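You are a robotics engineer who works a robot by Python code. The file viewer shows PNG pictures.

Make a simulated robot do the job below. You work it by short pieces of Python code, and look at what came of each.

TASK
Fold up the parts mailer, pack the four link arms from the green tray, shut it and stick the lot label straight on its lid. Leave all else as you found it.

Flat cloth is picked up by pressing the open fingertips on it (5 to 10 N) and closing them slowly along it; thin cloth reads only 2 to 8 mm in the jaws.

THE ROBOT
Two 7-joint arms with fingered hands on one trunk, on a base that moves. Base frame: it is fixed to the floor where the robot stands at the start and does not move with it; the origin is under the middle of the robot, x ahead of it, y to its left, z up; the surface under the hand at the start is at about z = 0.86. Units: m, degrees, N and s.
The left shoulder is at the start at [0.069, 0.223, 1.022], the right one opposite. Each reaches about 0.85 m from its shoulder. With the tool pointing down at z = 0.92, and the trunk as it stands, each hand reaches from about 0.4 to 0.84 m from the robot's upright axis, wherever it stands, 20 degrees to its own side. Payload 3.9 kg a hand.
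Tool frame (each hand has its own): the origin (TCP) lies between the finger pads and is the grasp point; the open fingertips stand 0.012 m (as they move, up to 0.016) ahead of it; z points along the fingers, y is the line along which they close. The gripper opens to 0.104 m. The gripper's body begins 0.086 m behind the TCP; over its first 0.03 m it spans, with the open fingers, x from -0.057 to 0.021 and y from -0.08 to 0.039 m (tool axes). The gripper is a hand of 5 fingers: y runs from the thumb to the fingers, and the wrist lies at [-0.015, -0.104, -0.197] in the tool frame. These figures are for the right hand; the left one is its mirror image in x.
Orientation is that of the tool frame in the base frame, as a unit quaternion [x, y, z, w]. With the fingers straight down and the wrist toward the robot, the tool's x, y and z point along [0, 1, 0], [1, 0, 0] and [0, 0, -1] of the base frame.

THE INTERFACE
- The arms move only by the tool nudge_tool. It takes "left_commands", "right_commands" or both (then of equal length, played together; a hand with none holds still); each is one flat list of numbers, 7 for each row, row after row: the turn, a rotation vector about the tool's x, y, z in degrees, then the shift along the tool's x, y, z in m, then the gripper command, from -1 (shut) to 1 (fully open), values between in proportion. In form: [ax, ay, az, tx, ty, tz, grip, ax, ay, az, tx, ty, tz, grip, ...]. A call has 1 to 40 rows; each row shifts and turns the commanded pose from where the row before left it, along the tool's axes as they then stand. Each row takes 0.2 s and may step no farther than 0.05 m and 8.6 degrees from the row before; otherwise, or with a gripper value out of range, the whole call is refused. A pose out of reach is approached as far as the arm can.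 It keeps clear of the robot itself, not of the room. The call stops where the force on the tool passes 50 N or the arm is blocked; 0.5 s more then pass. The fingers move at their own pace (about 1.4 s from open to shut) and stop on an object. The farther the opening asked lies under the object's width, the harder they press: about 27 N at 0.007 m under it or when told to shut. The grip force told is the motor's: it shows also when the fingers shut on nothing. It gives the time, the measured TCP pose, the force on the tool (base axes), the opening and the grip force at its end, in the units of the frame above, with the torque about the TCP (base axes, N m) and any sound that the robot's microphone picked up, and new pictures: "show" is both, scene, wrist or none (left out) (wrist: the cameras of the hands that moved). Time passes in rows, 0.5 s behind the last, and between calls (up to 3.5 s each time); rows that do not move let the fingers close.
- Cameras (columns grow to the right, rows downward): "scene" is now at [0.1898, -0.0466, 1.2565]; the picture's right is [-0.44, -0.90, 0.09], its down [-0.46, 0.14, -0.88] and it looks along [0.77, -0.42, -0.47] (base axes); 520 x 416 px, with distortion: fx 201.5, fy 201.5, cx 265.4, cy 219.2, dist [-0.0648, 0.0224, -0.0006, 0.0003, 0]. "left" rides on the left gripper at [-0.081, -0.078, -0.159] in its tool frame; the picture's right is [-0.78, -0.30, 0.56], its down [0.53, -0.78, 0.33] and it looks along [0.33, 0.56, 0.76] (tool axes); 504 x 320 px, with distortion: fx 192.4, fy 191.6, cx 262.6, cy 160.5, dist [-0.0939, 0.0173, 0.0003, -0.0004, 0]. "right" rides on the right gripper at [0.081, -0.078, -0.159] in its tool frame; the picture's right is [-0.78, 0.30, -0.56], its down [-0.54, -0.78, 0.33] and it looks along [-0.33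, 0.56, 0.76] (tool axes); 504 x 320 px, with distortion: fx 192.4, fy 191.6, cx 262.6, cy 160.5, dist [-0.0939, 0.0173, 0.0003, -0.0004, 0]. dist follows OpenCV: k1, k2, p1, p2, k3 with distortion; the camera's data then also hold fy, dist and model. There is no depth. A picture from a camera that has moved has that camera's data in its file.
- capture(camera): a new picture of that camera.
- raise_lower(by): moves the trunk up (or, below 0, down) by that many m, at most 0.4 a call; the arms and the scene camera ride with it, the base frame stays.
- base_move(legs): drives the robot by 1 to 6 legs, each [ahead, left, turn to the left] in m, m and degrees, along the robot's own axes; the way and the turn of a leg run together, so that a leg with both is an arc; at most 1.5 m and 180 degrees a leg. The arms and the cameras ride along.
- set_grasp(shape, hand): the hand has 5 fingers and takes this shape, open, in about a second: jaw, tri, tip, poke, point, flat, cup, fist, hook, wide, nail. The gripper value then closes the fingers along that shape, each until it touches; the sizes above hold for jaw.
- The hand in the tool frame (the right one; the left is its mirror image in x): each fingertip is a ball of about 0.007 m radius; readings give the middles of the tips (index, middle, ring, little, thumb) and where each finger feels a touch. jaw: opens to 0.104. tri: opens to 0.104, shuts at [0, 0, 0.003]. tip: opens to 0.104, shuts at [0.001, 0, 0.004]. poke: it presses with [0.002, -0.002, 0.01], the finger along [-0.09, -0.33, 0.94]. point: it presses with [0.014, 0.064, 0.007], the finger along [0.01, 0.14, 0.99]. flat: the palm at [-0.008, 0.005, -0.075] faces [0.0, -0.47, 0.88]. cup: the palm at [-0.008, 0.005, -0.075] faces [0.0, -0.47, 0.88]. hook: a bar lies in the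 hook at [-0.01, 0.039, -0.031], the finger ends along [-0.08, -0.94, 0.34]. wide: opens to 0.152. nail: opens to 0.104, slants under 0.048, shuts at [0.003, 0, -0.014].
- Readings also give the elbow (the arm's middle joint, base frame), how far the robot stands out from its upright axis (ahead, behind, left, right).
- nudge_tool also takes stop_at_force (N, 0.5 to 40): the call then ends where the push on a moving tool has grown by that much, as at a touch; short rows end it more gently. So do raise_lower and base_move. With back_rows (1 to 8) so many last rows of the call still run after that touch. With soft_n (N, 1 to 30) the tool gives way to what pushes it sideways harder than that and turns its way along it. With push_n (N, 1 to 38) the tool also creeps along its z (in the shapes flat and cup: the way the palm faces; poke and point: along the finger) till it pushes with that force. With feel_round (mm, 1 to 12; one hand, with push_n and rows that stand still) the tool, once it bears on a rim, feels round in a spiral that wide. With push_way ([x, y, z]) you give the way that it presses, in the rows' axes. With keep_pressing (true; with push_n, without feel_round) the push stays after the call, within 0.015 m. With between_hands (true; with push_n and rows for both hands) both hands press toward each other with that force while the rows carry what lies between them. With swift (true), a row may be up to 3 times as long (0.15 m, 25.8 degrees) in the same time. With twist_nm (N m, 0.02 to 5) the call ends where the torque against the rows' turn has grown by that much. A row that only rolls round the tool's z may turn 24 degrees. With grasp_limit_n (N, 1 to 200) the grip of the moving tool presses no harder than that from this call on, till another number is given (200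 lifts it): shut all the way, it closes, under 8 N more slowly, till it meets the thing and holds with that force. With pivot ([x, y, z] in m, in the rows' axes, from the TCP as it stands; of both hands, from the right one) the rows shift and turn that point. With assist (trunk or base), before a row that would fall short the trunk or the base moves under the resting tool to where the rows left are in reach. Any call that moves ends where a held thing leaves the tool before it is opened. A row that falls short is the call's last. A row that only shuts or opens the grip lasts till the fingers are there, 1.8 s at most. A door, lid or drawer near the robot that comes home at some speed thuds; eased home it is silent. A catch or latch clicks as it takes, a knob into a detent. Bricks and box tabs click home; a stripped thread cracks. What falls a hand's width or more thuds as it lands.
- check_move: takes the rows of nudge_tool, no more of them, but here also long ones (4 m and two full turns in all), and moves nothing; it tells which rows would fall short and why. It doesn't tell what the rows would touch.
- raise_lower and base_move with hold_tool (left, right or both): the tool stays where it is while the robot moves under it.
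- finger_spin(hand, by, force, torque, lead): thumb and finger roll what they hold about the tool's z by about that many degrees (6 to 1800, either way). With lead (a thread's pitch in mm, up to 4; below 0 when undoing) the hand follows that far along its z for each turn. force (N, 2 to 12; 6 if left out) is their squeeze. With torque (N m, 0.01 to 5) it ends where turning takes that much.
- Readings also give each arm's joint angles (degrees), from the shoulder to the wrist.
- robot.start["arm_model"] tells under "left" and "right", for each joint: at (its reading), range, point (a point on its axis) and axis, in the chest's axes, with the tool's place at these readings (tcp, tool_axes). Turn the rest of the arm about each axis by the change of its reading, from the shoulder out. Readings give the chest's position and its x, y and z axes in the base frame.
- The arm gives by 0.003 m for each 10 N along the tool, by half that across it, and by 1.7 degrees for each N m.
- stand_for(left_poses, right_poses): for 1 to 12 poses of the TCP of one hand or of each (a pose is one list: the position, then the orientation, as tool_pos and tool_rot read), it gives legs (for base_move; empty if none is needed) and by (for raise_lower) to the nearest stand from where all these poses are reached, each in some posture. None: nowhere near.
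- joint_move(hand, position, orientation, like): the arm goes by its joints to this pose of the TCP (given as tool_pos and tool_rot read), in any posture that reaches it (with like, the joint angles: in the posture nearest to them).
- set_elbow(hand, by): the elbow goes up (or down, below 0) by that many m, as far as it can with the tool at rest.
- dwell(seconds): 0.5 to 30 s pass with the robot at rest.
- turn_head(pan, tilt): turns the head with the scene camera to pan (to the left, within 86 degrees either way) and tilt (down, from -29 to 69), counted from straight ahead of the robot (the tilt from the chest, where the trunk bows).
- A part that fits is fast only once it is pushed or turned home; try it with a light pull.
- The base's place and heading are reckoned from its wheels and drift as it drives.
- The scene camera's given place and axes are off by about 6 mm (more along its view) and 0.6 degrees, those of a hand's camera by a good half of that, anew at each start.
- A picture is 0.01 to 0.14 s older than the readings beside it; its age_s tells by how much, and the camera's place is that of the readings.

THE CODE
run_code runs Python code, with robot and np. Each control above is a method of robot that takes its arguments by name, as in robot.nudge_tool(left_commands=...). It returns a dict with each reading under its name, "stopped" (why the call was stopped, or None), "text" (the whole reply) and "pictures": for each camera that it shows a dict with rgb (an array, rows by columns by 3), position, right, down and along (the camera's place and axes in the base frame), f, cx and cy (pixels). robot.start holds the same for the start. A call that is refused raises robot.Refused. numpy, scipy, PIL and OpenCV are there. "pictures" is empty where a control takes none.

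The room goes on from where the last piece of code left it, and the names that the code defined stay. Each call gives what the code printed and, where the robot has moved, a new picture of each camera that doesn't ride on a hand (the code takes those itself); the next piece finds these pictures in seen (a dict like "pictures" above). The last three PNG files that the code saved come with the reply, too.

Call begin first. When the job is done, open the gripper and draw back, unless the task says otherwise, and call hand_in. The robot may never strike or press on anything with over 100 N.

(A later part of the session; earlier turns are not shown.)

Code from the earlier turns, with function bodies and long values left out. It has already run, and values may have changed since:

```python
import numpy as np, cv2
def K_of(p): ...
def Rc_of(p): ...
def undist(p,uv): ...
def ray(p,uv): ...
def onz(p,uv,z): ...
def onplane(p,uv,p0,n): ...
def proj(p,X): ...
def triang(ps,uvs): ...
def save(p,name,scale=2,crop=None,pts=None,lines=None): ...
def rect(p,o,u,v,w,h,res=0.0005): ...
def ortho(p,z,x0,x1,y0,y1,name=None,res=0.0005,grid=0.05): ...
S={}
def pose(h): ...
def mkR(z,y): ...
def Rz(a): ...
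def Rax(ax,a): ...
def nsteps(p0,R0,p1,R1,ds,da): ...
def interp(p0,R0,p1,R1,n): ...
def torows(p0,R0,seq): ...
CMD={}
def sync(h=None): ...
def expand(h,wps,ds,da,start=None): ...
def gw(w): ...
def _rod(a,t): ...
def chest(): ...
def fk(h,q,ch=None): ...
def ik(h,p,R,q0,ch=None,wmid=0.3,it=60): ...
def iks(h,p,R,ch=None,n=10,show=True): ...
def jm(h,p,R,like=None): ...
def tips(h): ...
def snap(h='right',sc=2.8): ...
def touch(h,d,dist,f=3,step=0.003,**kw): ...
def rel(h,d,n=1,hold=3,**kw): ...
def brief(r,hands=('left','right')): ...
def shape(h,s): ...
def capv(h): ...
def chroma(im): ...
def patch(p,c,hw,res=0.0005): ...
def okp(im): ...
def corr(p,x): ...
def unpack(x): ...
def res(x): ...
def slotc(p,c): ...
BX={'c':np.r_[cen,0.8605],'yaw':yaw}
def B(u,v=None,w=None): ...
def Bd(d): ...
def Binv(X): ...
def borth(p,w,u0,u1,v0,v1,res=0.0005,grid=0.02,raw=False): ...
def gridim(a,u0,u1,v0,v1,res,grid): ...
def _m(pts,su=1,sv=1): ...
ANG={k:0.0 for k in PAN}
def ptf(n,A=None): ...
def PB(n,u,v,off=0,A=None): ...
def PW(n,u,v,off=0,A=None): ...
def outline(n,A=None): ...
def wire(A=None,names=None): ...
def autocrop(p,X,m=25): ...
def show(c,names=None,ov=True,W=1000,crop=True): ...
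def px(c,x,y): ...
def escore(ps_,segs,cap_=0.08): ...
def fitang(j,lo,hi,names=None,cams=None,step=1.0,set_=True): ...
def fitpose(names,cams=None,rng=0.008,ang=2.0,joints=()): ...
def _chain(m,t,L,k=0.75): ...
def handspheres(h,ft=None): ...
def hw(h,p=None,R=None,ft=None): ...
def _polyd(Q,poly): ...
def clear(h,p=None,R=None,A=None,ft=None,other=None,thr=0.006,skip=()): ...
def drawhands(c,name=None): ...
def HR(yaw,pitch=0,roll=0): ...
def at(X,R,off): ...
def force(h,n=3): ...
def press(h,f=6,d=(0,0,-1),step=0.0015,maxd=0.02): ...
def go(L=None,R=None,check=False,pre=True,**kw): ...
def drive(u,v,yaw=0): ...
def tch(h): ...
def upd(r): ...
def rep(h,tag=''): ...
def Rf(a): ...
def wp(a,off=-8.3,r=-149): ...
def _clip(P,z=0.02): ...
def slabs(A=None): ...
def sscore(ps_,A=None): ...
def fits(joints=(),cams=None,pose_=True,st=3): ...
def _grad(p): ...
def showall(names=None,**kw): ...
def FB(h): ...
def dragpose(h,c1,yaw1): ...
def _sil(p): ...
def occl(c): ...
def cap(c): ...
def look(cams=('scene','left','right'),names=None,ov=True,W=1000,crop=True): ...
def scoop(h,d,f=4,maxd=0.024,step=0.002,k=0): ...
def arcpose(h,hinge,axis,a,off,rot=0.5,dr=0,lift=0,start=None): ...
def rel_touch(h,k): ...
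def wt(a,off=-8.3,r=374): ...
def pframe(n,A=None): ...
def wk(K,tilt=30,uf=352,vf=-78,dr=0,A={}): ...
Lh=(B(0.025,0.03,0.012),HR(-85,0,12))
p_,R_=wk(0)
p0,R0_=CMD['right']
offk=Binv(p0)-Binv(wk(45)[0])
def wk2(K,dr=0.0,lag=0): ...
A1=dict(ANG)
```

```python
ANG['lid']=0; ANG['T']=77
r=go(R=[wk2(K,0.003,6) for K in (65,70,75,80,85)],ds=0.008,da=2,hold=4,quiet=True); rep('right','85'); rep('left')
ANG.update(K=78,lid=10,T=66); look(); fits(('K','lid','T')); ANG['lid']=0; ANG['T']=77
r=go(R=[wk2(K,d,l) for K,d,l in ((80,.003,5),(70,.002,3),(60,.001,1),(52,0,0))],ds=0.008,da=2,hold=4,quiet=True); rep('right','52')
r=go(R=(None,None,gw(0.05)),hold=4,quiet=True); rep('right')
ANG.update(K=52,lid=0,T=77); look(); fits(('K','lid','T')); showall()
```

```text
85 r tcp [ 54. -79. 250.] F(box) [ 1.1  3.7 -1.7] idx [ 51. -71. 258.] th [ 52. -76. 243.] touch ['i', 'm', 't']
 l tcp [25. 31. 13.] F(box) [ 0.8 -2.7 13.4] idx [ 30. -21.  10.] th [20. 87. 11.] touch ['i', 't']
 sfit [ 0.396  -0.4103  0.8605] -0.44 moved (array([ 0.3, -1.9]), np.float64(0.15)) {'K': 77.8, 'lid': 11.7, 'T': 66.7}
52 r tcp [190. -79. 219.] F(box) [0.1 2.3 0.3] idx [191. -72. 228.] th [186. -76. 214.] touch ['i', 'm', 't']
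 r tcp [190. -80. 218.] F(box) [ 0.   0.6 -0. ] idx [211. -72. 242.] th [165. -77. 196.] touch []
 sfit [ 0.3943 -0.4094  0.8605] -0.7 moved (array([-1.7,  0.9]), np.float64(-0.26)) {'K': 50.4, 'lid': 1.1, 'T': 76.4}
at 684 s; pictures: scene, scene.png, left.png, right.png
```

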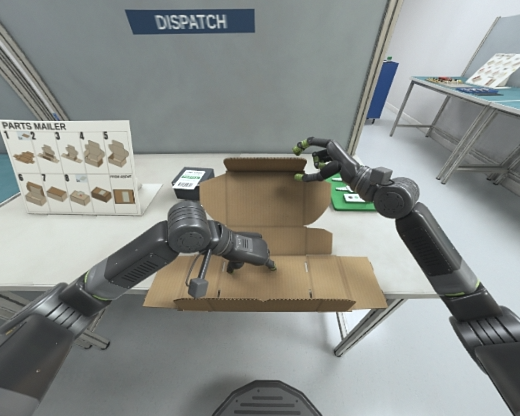

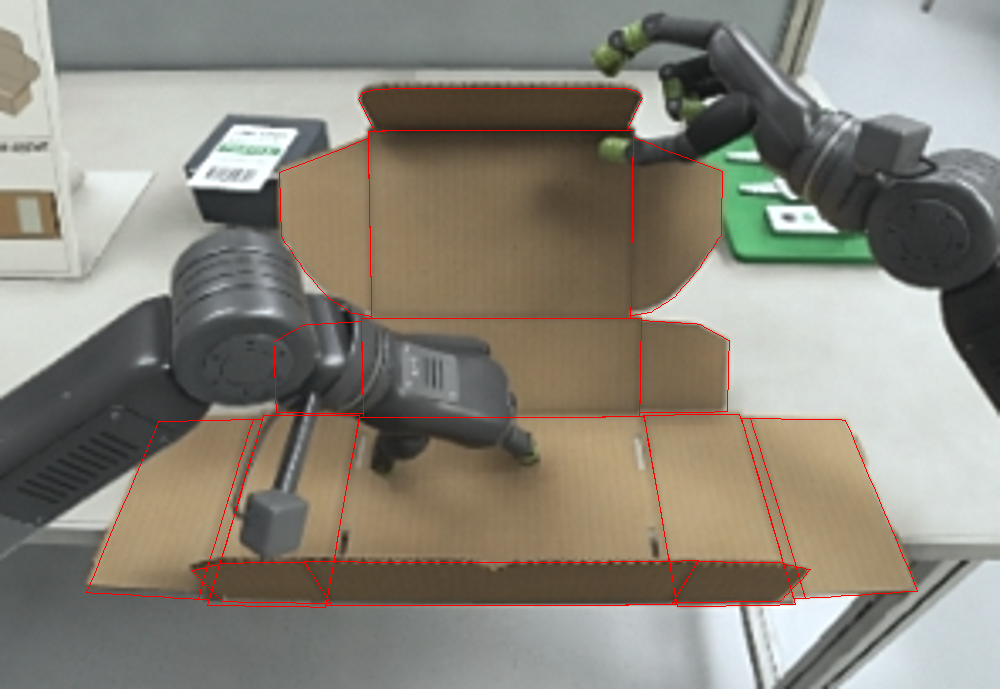

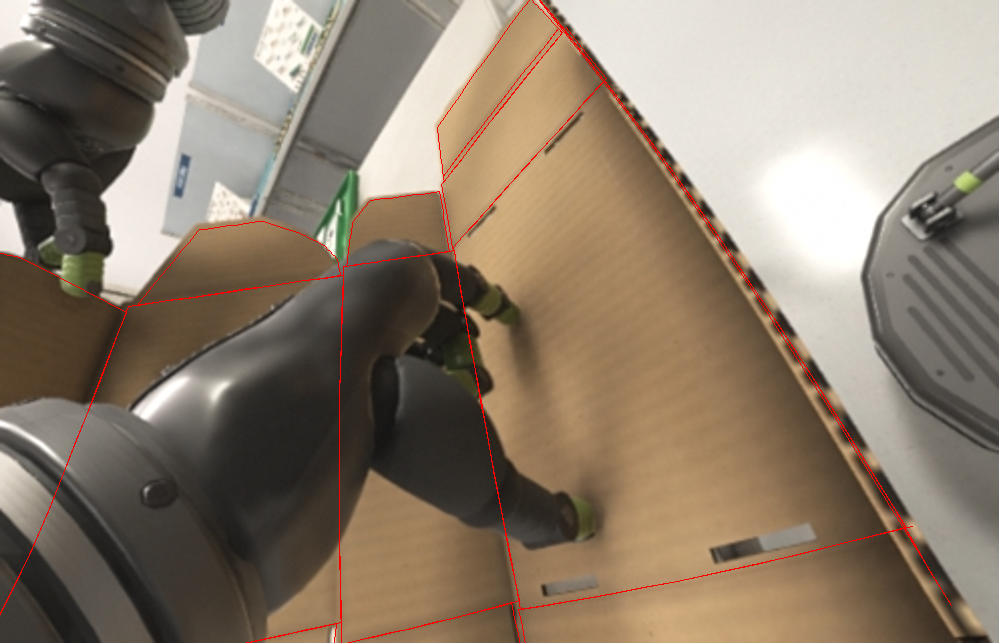

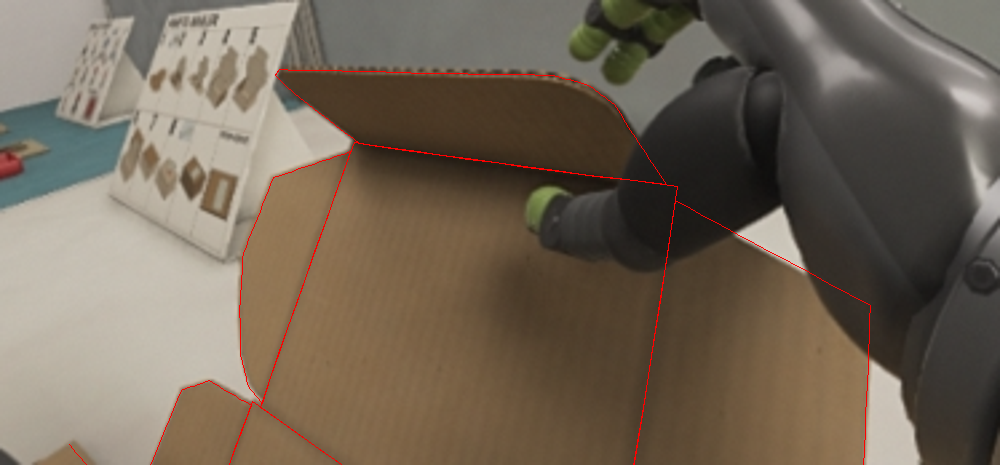

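```python
A1=dict(ANG)
r=go(L=[(CMD['left'][0]+[0,0,0.03],None),(B(0.01,0.12,0.06),HR(-80,0,8))],ds=0.01,quiet=True,free=True)
r=go(L=(None,None,gw(0.075)),quiet=True); print(S['left_fingertips'])
for v_,yaw,pt in [(0.225,-75,0),(0.225,-50,0),(0.235,-30,0),(0.235,-90,0)]:
    Lh2=(B(0.02,v_,0.013),HR(yaw,pt)); P,_,_=hw('left',*Lh2)
    print(v_,yaw,[clear('left',*Lh2,A={'K':K,'lid':12,'T':66},skip=('index3','thumb3'),thr=0.012) for K in (90,110,128)],np.round(Binv(Lh2[0]+Lh2[1].apply(np.array(S['left_fingertips'])[[0,4]]))*1000).tolist()); iks('left',*Lh2,n=0)
```

```text
[[-0.0005, 0.0448, 0.0041], [0.0089, -0.0041, -0.0475], [0.0253, -0.0072, -0.0548], [0.0363, -0.0082, -0.0614], [-0.0001, -0.0451, 0.0028]]
0.225 -75 [{}, {'KL': '8 middle1'}, {'KL': '-3 middle1'}] [[31.0, 182.0, 9.0], [8.0, 269.0, 10.0]]
left [ 52.  66. -45. 115.  97. -69. -35.] margin 29 elbow [0.17 0.11 1.02]
0.225 -50 [{}, {'KL': '0 index1'}, {'KL': '-8 index2'}] [[48.0, 190.0, 9.0], [-9.0, 259.0, 10.0]]
left [ 46.  70. -42. 125.  79. -62.  -2.] margin 19 elbow [0.15 0.12 1.03]
0.235 -30 [{}, {}, {}] [[59.0, 212.0, 9.0], [-19.0, 257.0, 10.0]]
left [ 45.  72. -43. 131.  63. -64.  25.] margin 13 elbow [0.14 0.12 1.03]
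0.235 -90 [{}, {'KL': '12 ring1'}, {'KL': '6 middle1'}] [[19.0, 190.0, 9.0], [20.0, 280.0, 10.0]]
left [ 58.  64. -51. 108. 106. -76. -53.] margin 36 elbow [0.19 0.1  1.03]
at 690 s; pictures: scene
```

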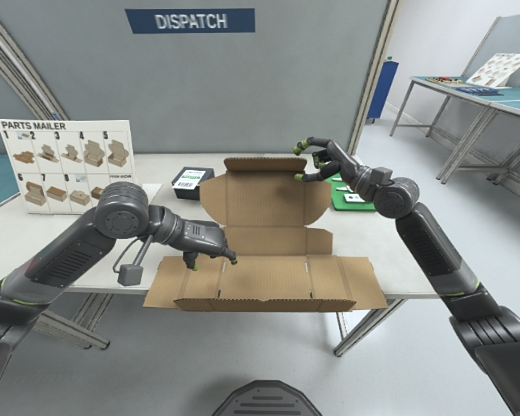

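```python
Lh2=(B(0.023,0.237,0.013),HR(-32))
r=go(L=[(Lh2[0]+[0,0,0.04],Lh2[1])],ds=0.02,quiet=True,free=True)
r=go(L=[(Lh2[0]+[0,0,-0.001],Lh2[1])],ds=0.004,quiet=True,hold=2)
press('left',13); rep('left')
look(); fits(('K','lid','T'))
ANG['lid']=1; ANG['T']=76.5; K0=ANG['K']; offk=np.zeros(3)
r=go(R=wk(K0),ds=0.003,quiet=True)
r=go(R=(None,None,-1),hold=3,grasp_limit_n=12,quiet=True); rep('right')
r=go(R=[wk2(K,d,l) for K,d,l in ((55,0.001,1),(60,.002,2),(70,.003,4),(80,.003,6),(90,.003,6),(100,.003,6))],ds=0.008,da=2,hold=4,quiet=True); rep('right','100'); rep('left')
ANG.update(K=93,lid=11,T=66); look(); fits(('K','lid','T')); showall()
```

```text
l err [0.0013 0.0004 0.0043] 0.2deg
t=697.7 stopped=stopped in row 2 (left hand): the held thing left the tool; the commanded pose is now the measured one
 l p=[ 0.4215 -0.1723  0.8738] F=[ 0.  -0.1 -0.2] w=0.0776 gf=0.0 q=[ 37.  69. -32. 130.  65. -68.  19.]
 press left went 0.0030 F [ 0.  -0.1 -0.2] p(box) [0.0243 0.2374 0.0133] None
 l tcp [ 24. 237.  13.] F(box) [ 0.  -0.1 -0.2] idx [ 70. 209.  11.] th [-17. 264.  13.] touch []
 sfit [ 0.3973 -0.4099  0.8605] -0.9 moved (array([ 3. , -0.5]), np.float64(-0.19)) {'K': 50.1, 'lid': 2.2, 'T': 76.9}
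 r tcp [196. -78. 215.] F(box) [0.1 0.1 0. ] idx [195. -71. 223.] th [191. -76. 209.] touch ['i', 'm', 't']
100 r tcp [-14. -80. 235.] F(box) [0.6 1.8 1.8] idx [-19. -72. 238.] th [-13. -77. 226.] touch ['i', 'm', 't']
 l tcp [ 18. 238.  14.] F(box) [-0.1 -0.7  1.5] idx [ 55. 214.  10.] th [-21. 262.  11.] touch ['i']
 sfit [ 0.3571 -0.4054  0.8605] -10.73 moved (array([-40.3,   3.9]), np.float64(-9.84)) {'K': 79.1, 'lid': 13.8, 'T': 86.1}
at 709 s; pictures: scene, scene.png, left.png, right.png
```

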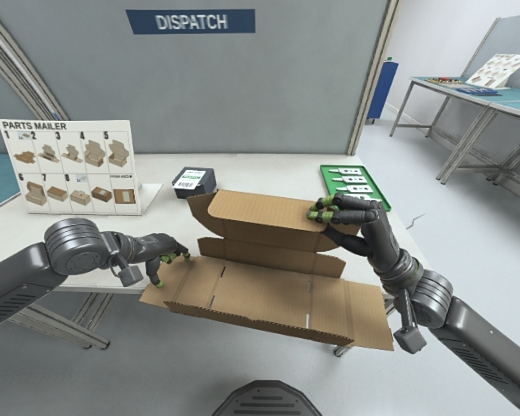

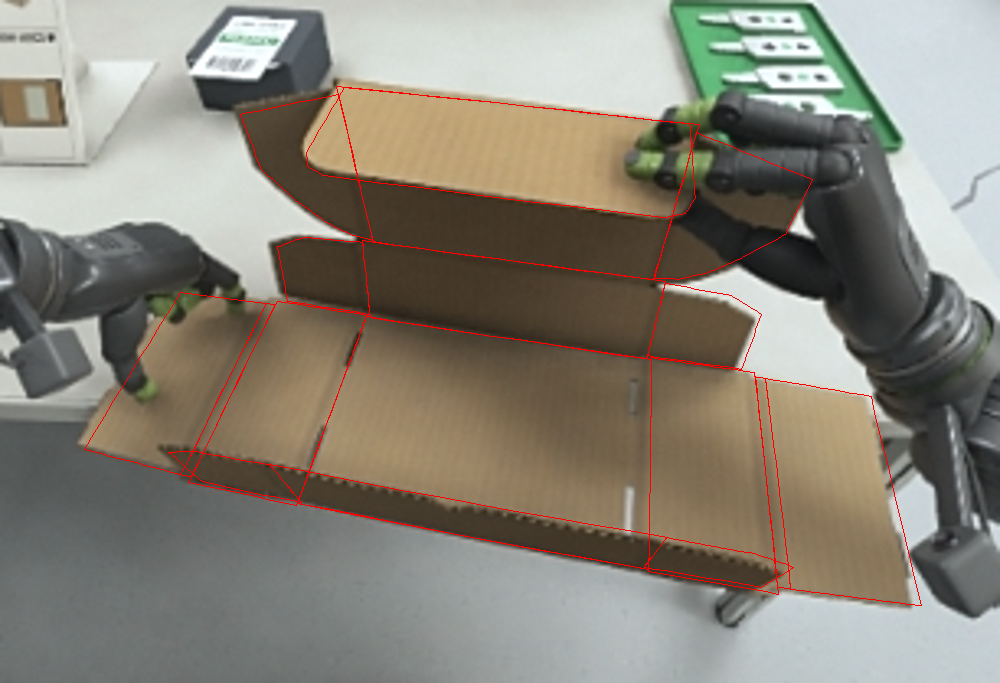

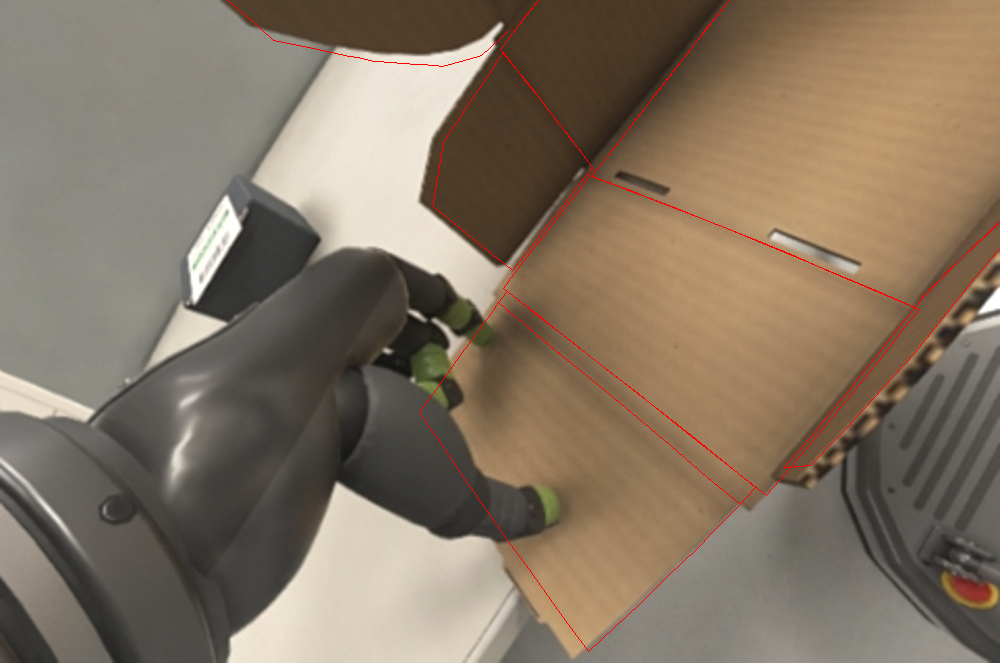

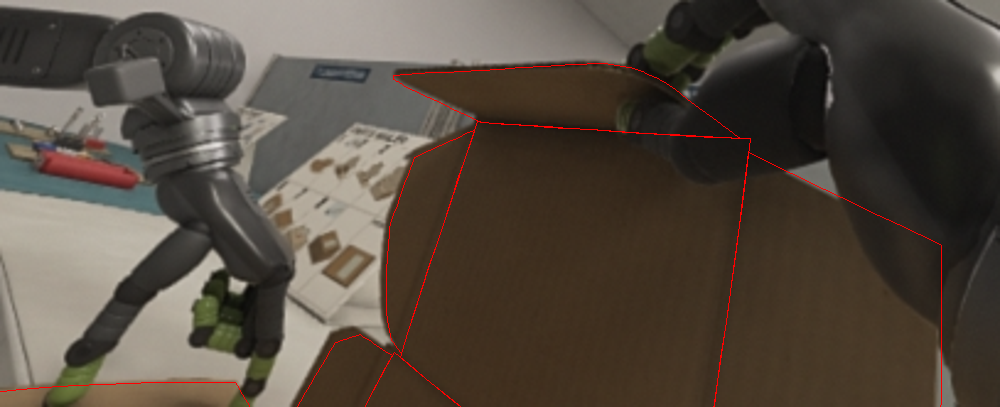

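```python
BXbad=dict(BX); BX['c']=np.array([0.3973,-0.4099,0.8605]); BX['yaw']=-0.9
ANG.update(K=50.1,lid=1,T=76.5)
def up(w,d): return (w[0]+[0,0,d],w[1])
r=go(R=[up(wk2(K,d,l),0.002) for K,d,l in ((90,.003,6),(80,.003,6),(70,.003,4))],ds=0.006,da=2,hold=4,quiet=True); rep('right','70'); rep('left')
BX0=dict(BX); A0=dict(ANG); ANG.update(K=62,lid=5); look(); fits(('K','lid','T'),st=6); showall()
```

```text
70 r tcp [115. -78. 250.] F(box) [ 0.   0.2 -1. ] idx [112. -71. 254.] th [112. -76. 241.] touch ['i', 'm', 't']
 l tcp [ 19. 237.  14.] F(box) [-0.1 -0.4  1.1] idx [ 55. 214.  10.] th [-21. 262.  11.] touch ['i']
 sfit [ 0.3858 -0.4143  0.8605] -2.52 moved (array([-11.5,  -4.5]), np.float64(-1.62)) {'K': 63.6, 'lid': 5.3, 'T': 74.7}
at 715 s; pictures: scene, scene.png, left.png, right.png
```

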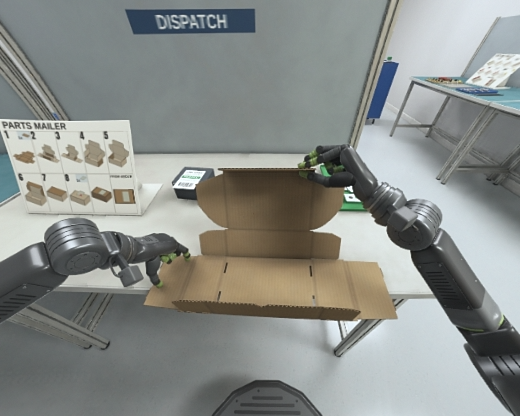

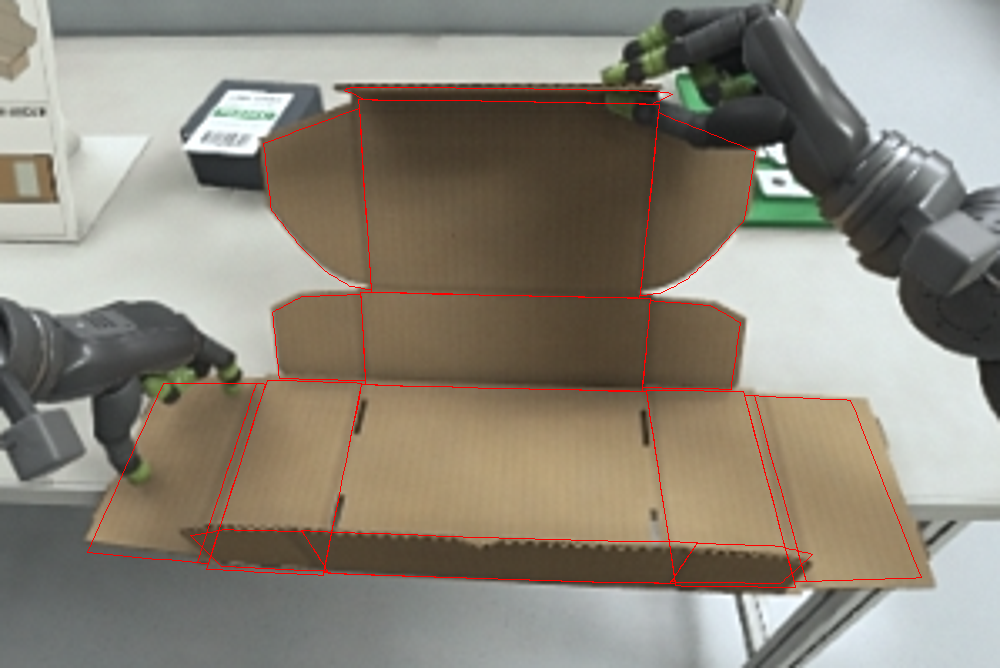

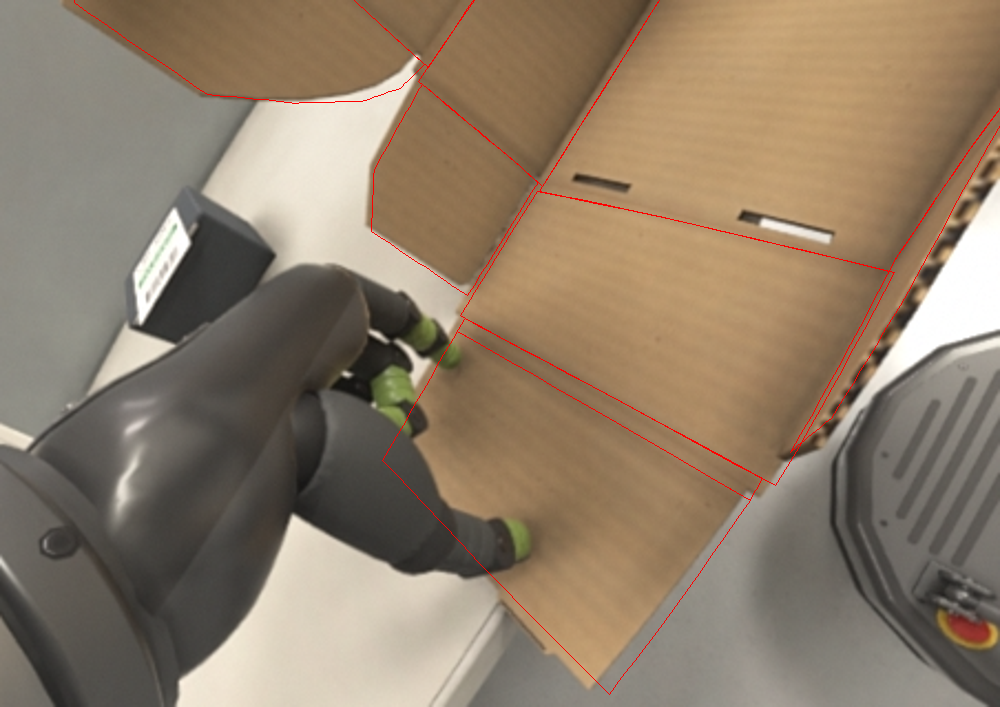

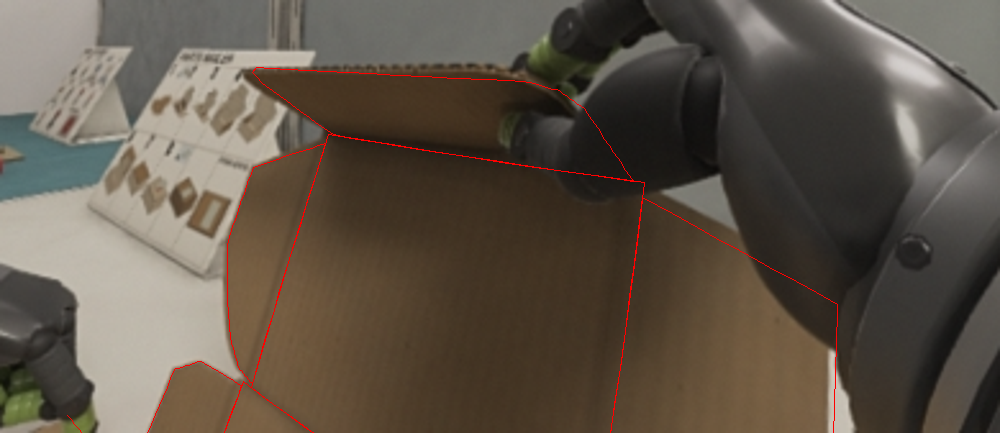

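```python
BX.update(BX0); ANG.update(A0)
r=go(R=[wk2(K,d,l) for K,d,l in ((62,.001,2),(53,0,0))],ds=0.006,da=2,hold=4,quiet=True); rep('right','53'); rep('left')
r=go(L=(CMD['left'][0]+[0,0,0.03],None),ds=0.006,quiet=True,free=True)
r=go(R=(CMD['right'][0]+Bd([0.030,0,-0.001]),None),ds=0.003,hold=3,quiet=True); rep('right')
BX['c']=B(0.03,0,0); ANG.update(K=52,lid=2); look(); fits(('K','lid','T'),st=6); showall()
```

```text
53 r tcp [185. -77. 221.] F(box) [-0.1 -0.2 -0.4] idx [186. -68. 227.] th [180. -76. 215.] touch ['i', 'm', 't']
 l tcp [ 19. 238.  14.] F(box) [-0.2 -0.   0.3] idx [ 56. 215.  11.] th [-20. 263.  12.] touch ['i']
 r tcp [213. -79. 219.] F(box) [-0.3  0.1 -0.4] idx [213. -71. 225.] th [209. -77. 212.] touch ['i', 'm', 't']
 sfit [ 0.4227 -0.4242  0.8605] 2.43 moved (array([ -4.4, -13.9]), np.float64(3.33)) {'K': 53.2, 'lid': 1.7, 'T': 78.3}
at 724 s; pictures: scene, scene.png, left.png, right.png
```

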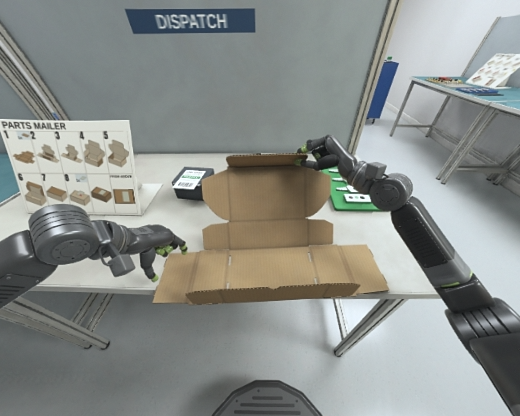

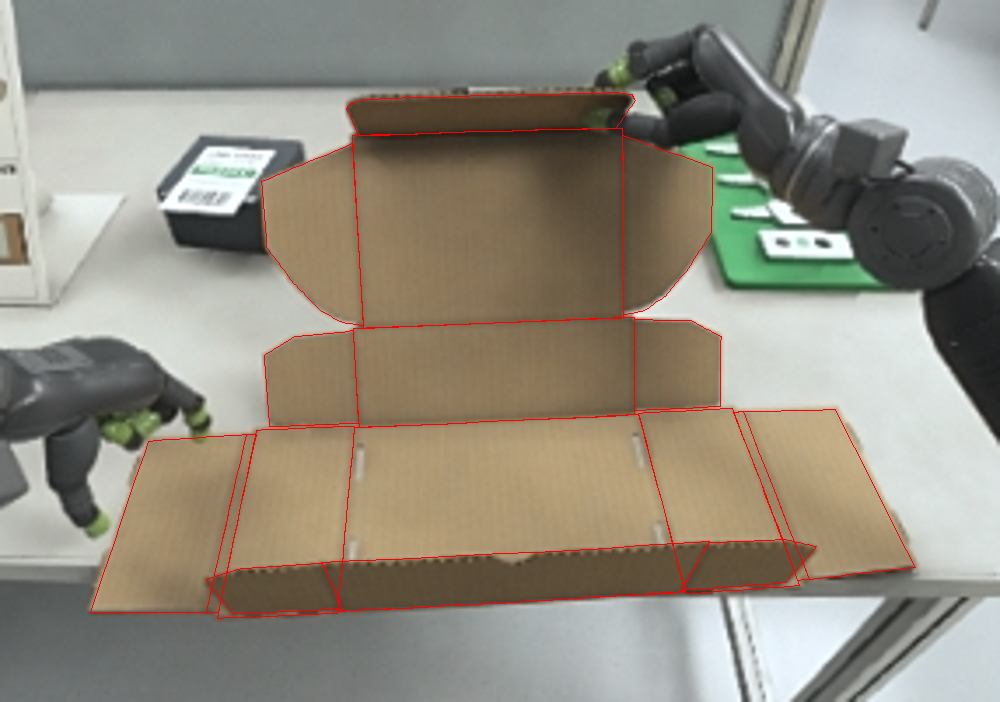

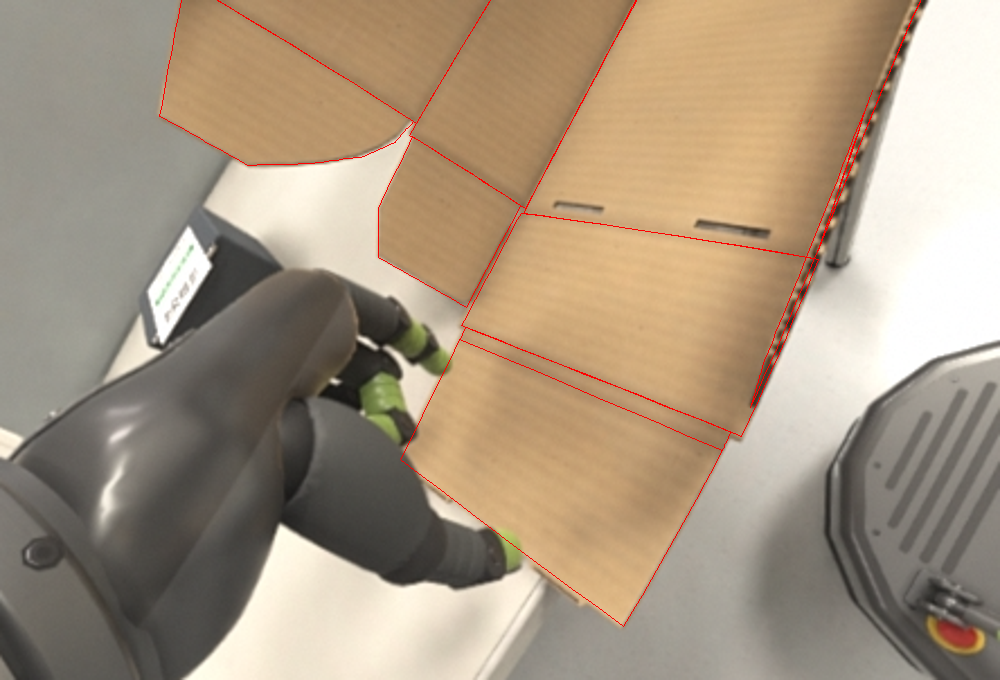

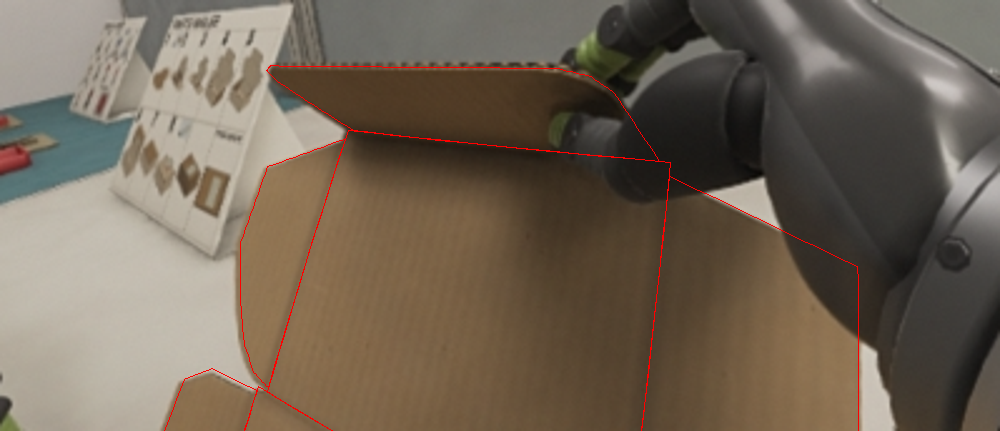

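```python
def press(h,f=6,d=(0,0,-1),step=0.0015,maxd=0.024):
    d=np.array(d,float); s=0
    import io,contextlib
    while s<maxd:
        with contextlib.redirect_stdout(io.StringIO()) as buf:
            r=go(**{h[0].upper():(CMD[h][0]+d*step,None)},hold=3,quiet=True)
        s+=step
        if r['stopped']: print(' stop:',r['stopped'])
        F=np.array(r.get(h+'_mean force',r[h+'_contact_force']))
        if -F@d>f: break
    print(' press',h,'went %.4f'%s,'F',F,'p(box)',Binv(pose(h)[0]),r.get(h+'_touch'))
    if -F@d<f: raise RuntimeError('press did not reach its force')
    return r
r=go(R=(None,None,gw(0.05)),L=(None,None,1.0),hold=4,quiet=True)
look(); fits(('K','lid','T'))
Lh2=(B(0.014,0.238,0.013),HR(-35))
print([clear('left',*Lh2,A={'K':K,'lid':12,'T':66},skip=('index3','thumb3'),thr=0.012) for K in (90,110,128)],np.round(Binv(Lh2[0]+Lh2[1].apply(np.array(S['left_fingertips'])[[0,4]]))*1000).tolist())
r=go(L=[(Lh2[0]+[0,0,0.03],Lh2[1])],ds=0.02,quiet=True,free=True)
r=go(L=[(Lh2[0]+[0,0,-0.001],Lh2[1])],ds=0.004,quiet=True,hold=2)
press('left',17); rep('left')
look(); fits(('K','lid','T')); showall()
```

```text
sfit [ 0.4232 -0.4237  0.8605] 2.72 moved (array([0.5, 0.6]), np.float64(0.29)) {'K': 54.8, 'lid': -0.6, 'T': 80.3}
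[{}, {'KL': '11 index2'}, {'KL': '10 index2'}] [[61.0, 205.0, 11.0], [-35.0, 272.0, 12.0]]
 press left went 0.0105 F [ 1.82 -0.29 18.52] p(box) [0.0158 0.235  0.0114] [[-0.0034, 0.0557, 0.0097], None, None, None, [-0.0047, -0.0628, 0.0078]]
 l tcp [ 16. 235.  11.] F(box) [ 1.8 -0.4 18.5] idx [ 57. 206.   8.] th [-31. 267.   9.] touch ['i', 't']
 sfit [ 0.4237 -0.423   0.8605] 2.99 moved (array([0.5, 0.6]), np.float64(0.27)) {'K': 54.6, 'lid': -1.2, 'T': 81.6}
at 749 s; pictures: scene, scene.png, left.png, right.png
```

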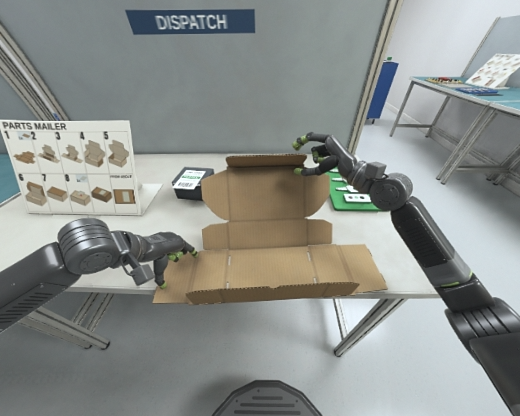

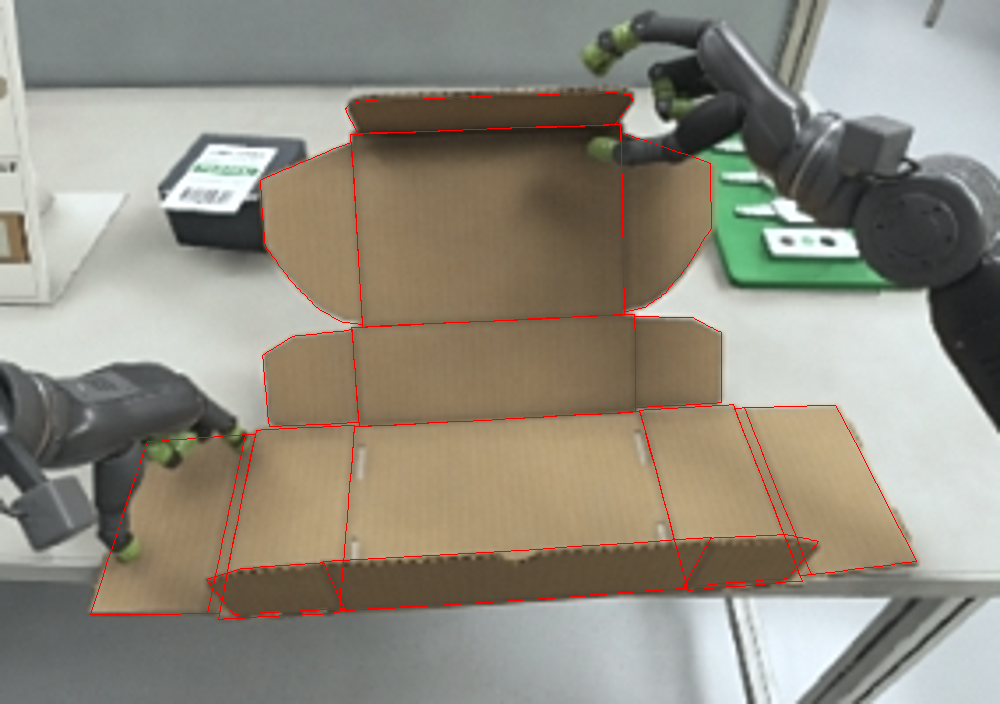

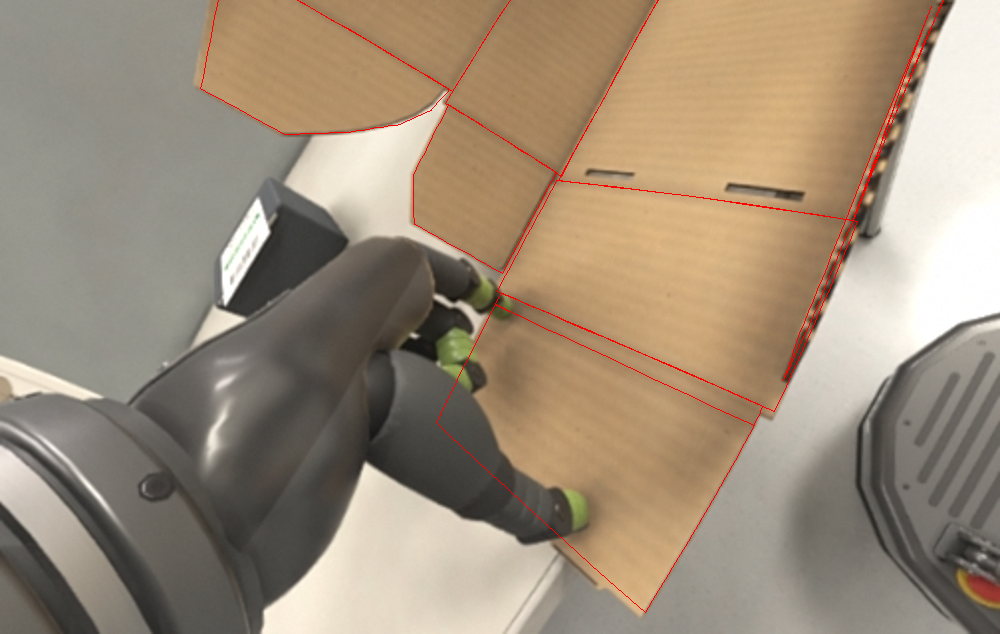

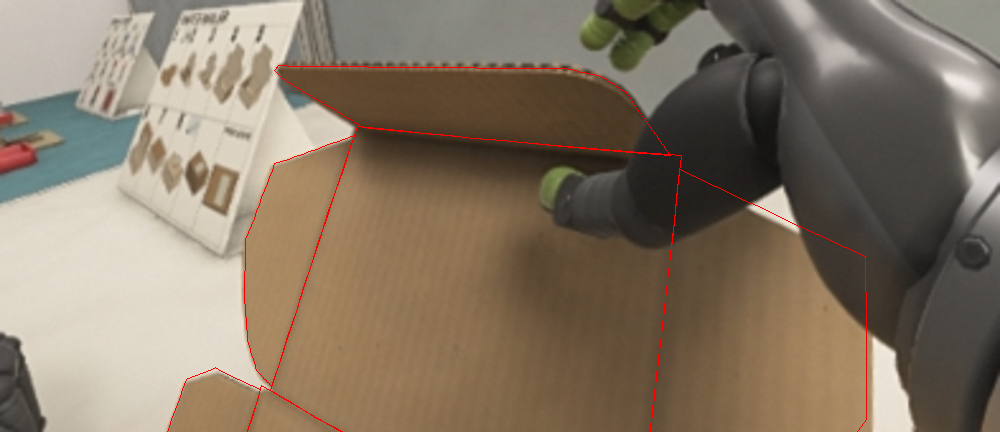

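```python
ANG.update(K=53.5,lid=1,T=79); K0=53.5; offk=np.zeros(3)
r=go(R=wk(K0),ds=0.003,quiet=True)
r=go(R=(None,None,-1),hold=3,grasp_limit_n=12,quiet=True); rep('right')
r=go(R=[wk2(K,d,l) for K,d,l in ((60,.0,2),(70,.0,4),(80,.001,6),(90,.001,6),(100,.001,6))],ds=0.008,da=2,hold=4,quiet=True); rep('right','100'); rep('left')
A0=dict(ANG); ANG.update(K=93,lid=11,T=70); look(); fits(('K','lid','T')); showall()
```

```text
r tcp [181. -78. 221.] F(box) [-0.1 -0.   0. ] idx [181. -69. 228.] th [174. -75. 214.] touch ['i', 'm', 't']
100 r tcp [-10. -79. 230.] F(box) [0.8 1.1 0.2] idx [-16. -71. 234.] th [-11. -76. 220.] touch ['i', 'm', 't']
 l tcp [ 16. 234.  11.] F(box) [ 2.2 -0.3 17.7] idx [ 59. 203.   8.] th [-31. 266.   9.] touch ['i', 't']
 sfit [ 0.4232 -0.4262  0.8605] 2.91 moved (array([-0.6, -3.1]), np.float64(-0.08)) {'K': 93.8, 'lid': 10.6, 'T': 76.5}
at 765 s; pictures: scene, scene.png, left.png, right.png
```

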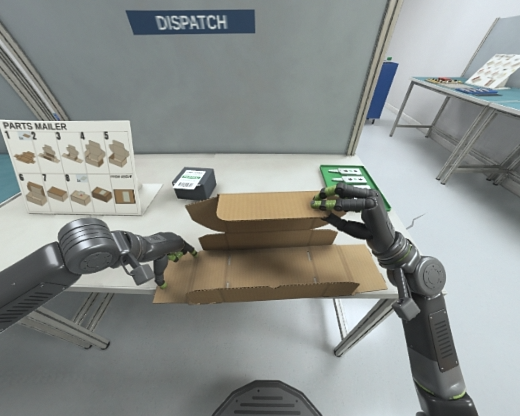

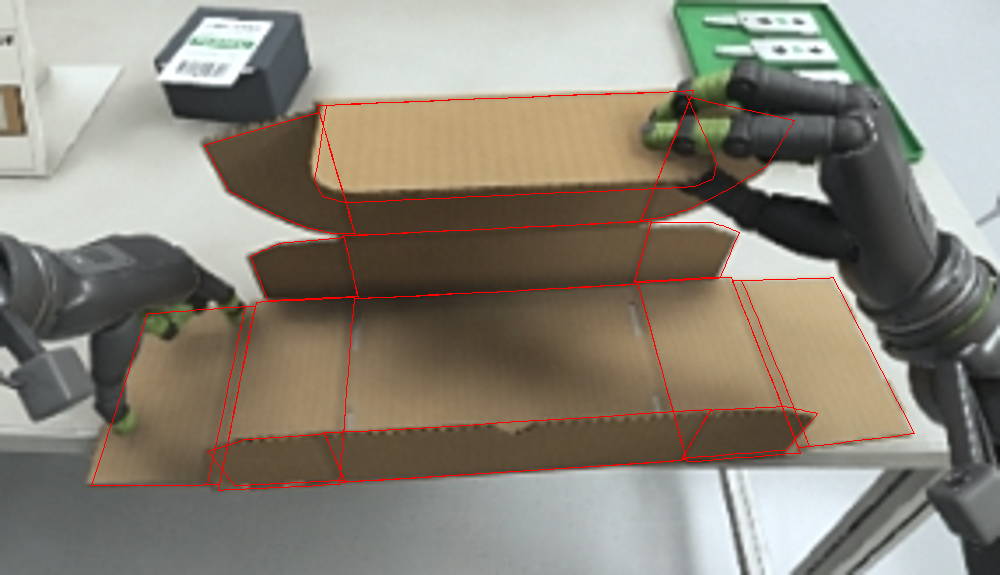

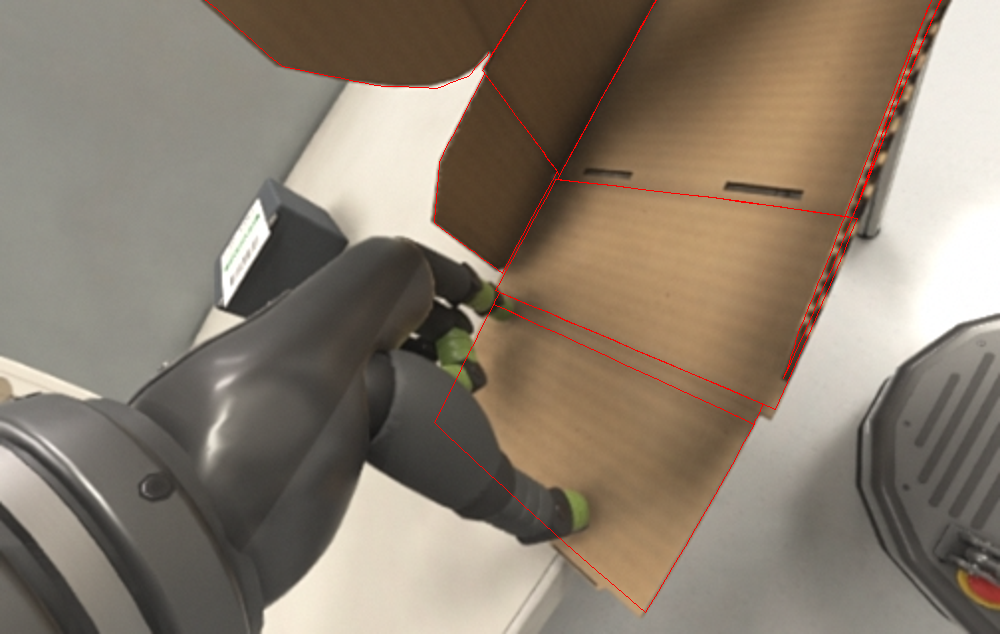

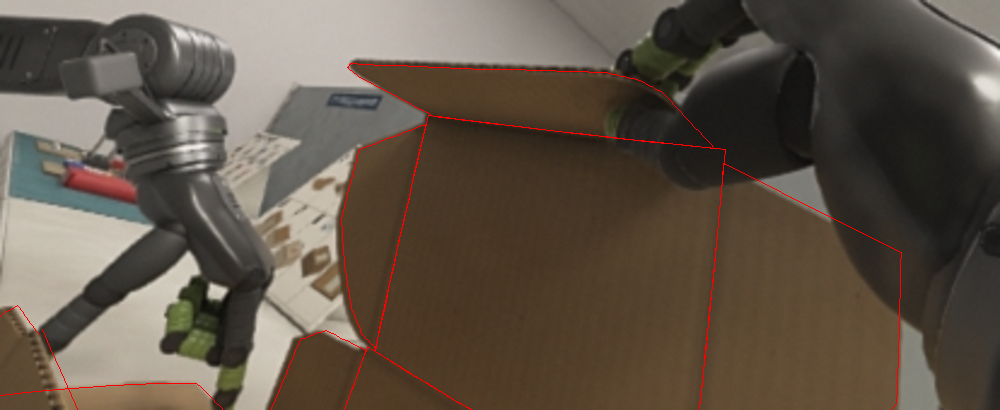

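```python
BX['c']=np.array([0.4237,-0.423,0.8605]); BX['yaw']=2.99; ANG.update(A0); BX0=dict(BX)
for K in (115,130,134): print(K,clear('right',*wk2(K,0.001,6),A={'K':K-6,'lid':10,'T':70},skip=('index3','thumb3','middle3'),thr=0.012))
r=go(R=[wk2(K,0.001,6) for K in (108,116,124,130)],ds=0.008,da=2,hold=4,quiet=True); rep('right','130'); rep('left')
ANG.update(K=123,lid=11,T=70); look(); fits(('K','lid','T')); BX.update(BX0); ANG.update(A0)
r=go(R=[wk2(K,d,l) for K,d,l in ((120,.001,4),(110,0,3),(100,0,1),(89,0,0))],ds=0.008,da=2,hold=4,quiet=True); rep('right','89')
r=go(R=(None,None,gw(0.05)),hold=4,quiet=True)
ANG.update(K=88,lid=1); look(); fits(('K','lid','T')); showall()
```

```text
115 {'T': '3 index2'}
130 {'T': '3 index2'}
134 {'T': '3 index2'}
130 r tcp [-112.  -78.  157.] F(box) [0.2 2.  1. ] idx [-120.  -70.  158.] th [-109.  -75.  150.] touch ['i', 'm', 't']
 l tcp [ 16. 235.  11.] F(box) [ 2.9 -1.3 17.7] idx [ 58. 204.   8.] th [-32. 265.   9.] touch ['i', 't']
 sfit [ 0.4227 -0.4254  0.8605] 2.78 moved (array([-1.1, -2.3]), np.float64(-0.21)) {'K': 125.1, 'lid': 7.1, 'T': 78.0}
89 r tcp [ 35. -79. 242.] F(box) [ 0.2  0.4 -1. ] idx [ 29. -71. 247.] th [ 35. -77. 233.] touch ['i', 'm', 't']
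 sfit [ 0.4229 -0.4245  0.8605] 2.92 moved (array([-0.9, -1.5]), np.float64(-0.07)) {'K': 89.1, 'lid': 1.4, 'T': 82.6}
at 788 s; pictures: scene, scene.png, left.png, right.png
```

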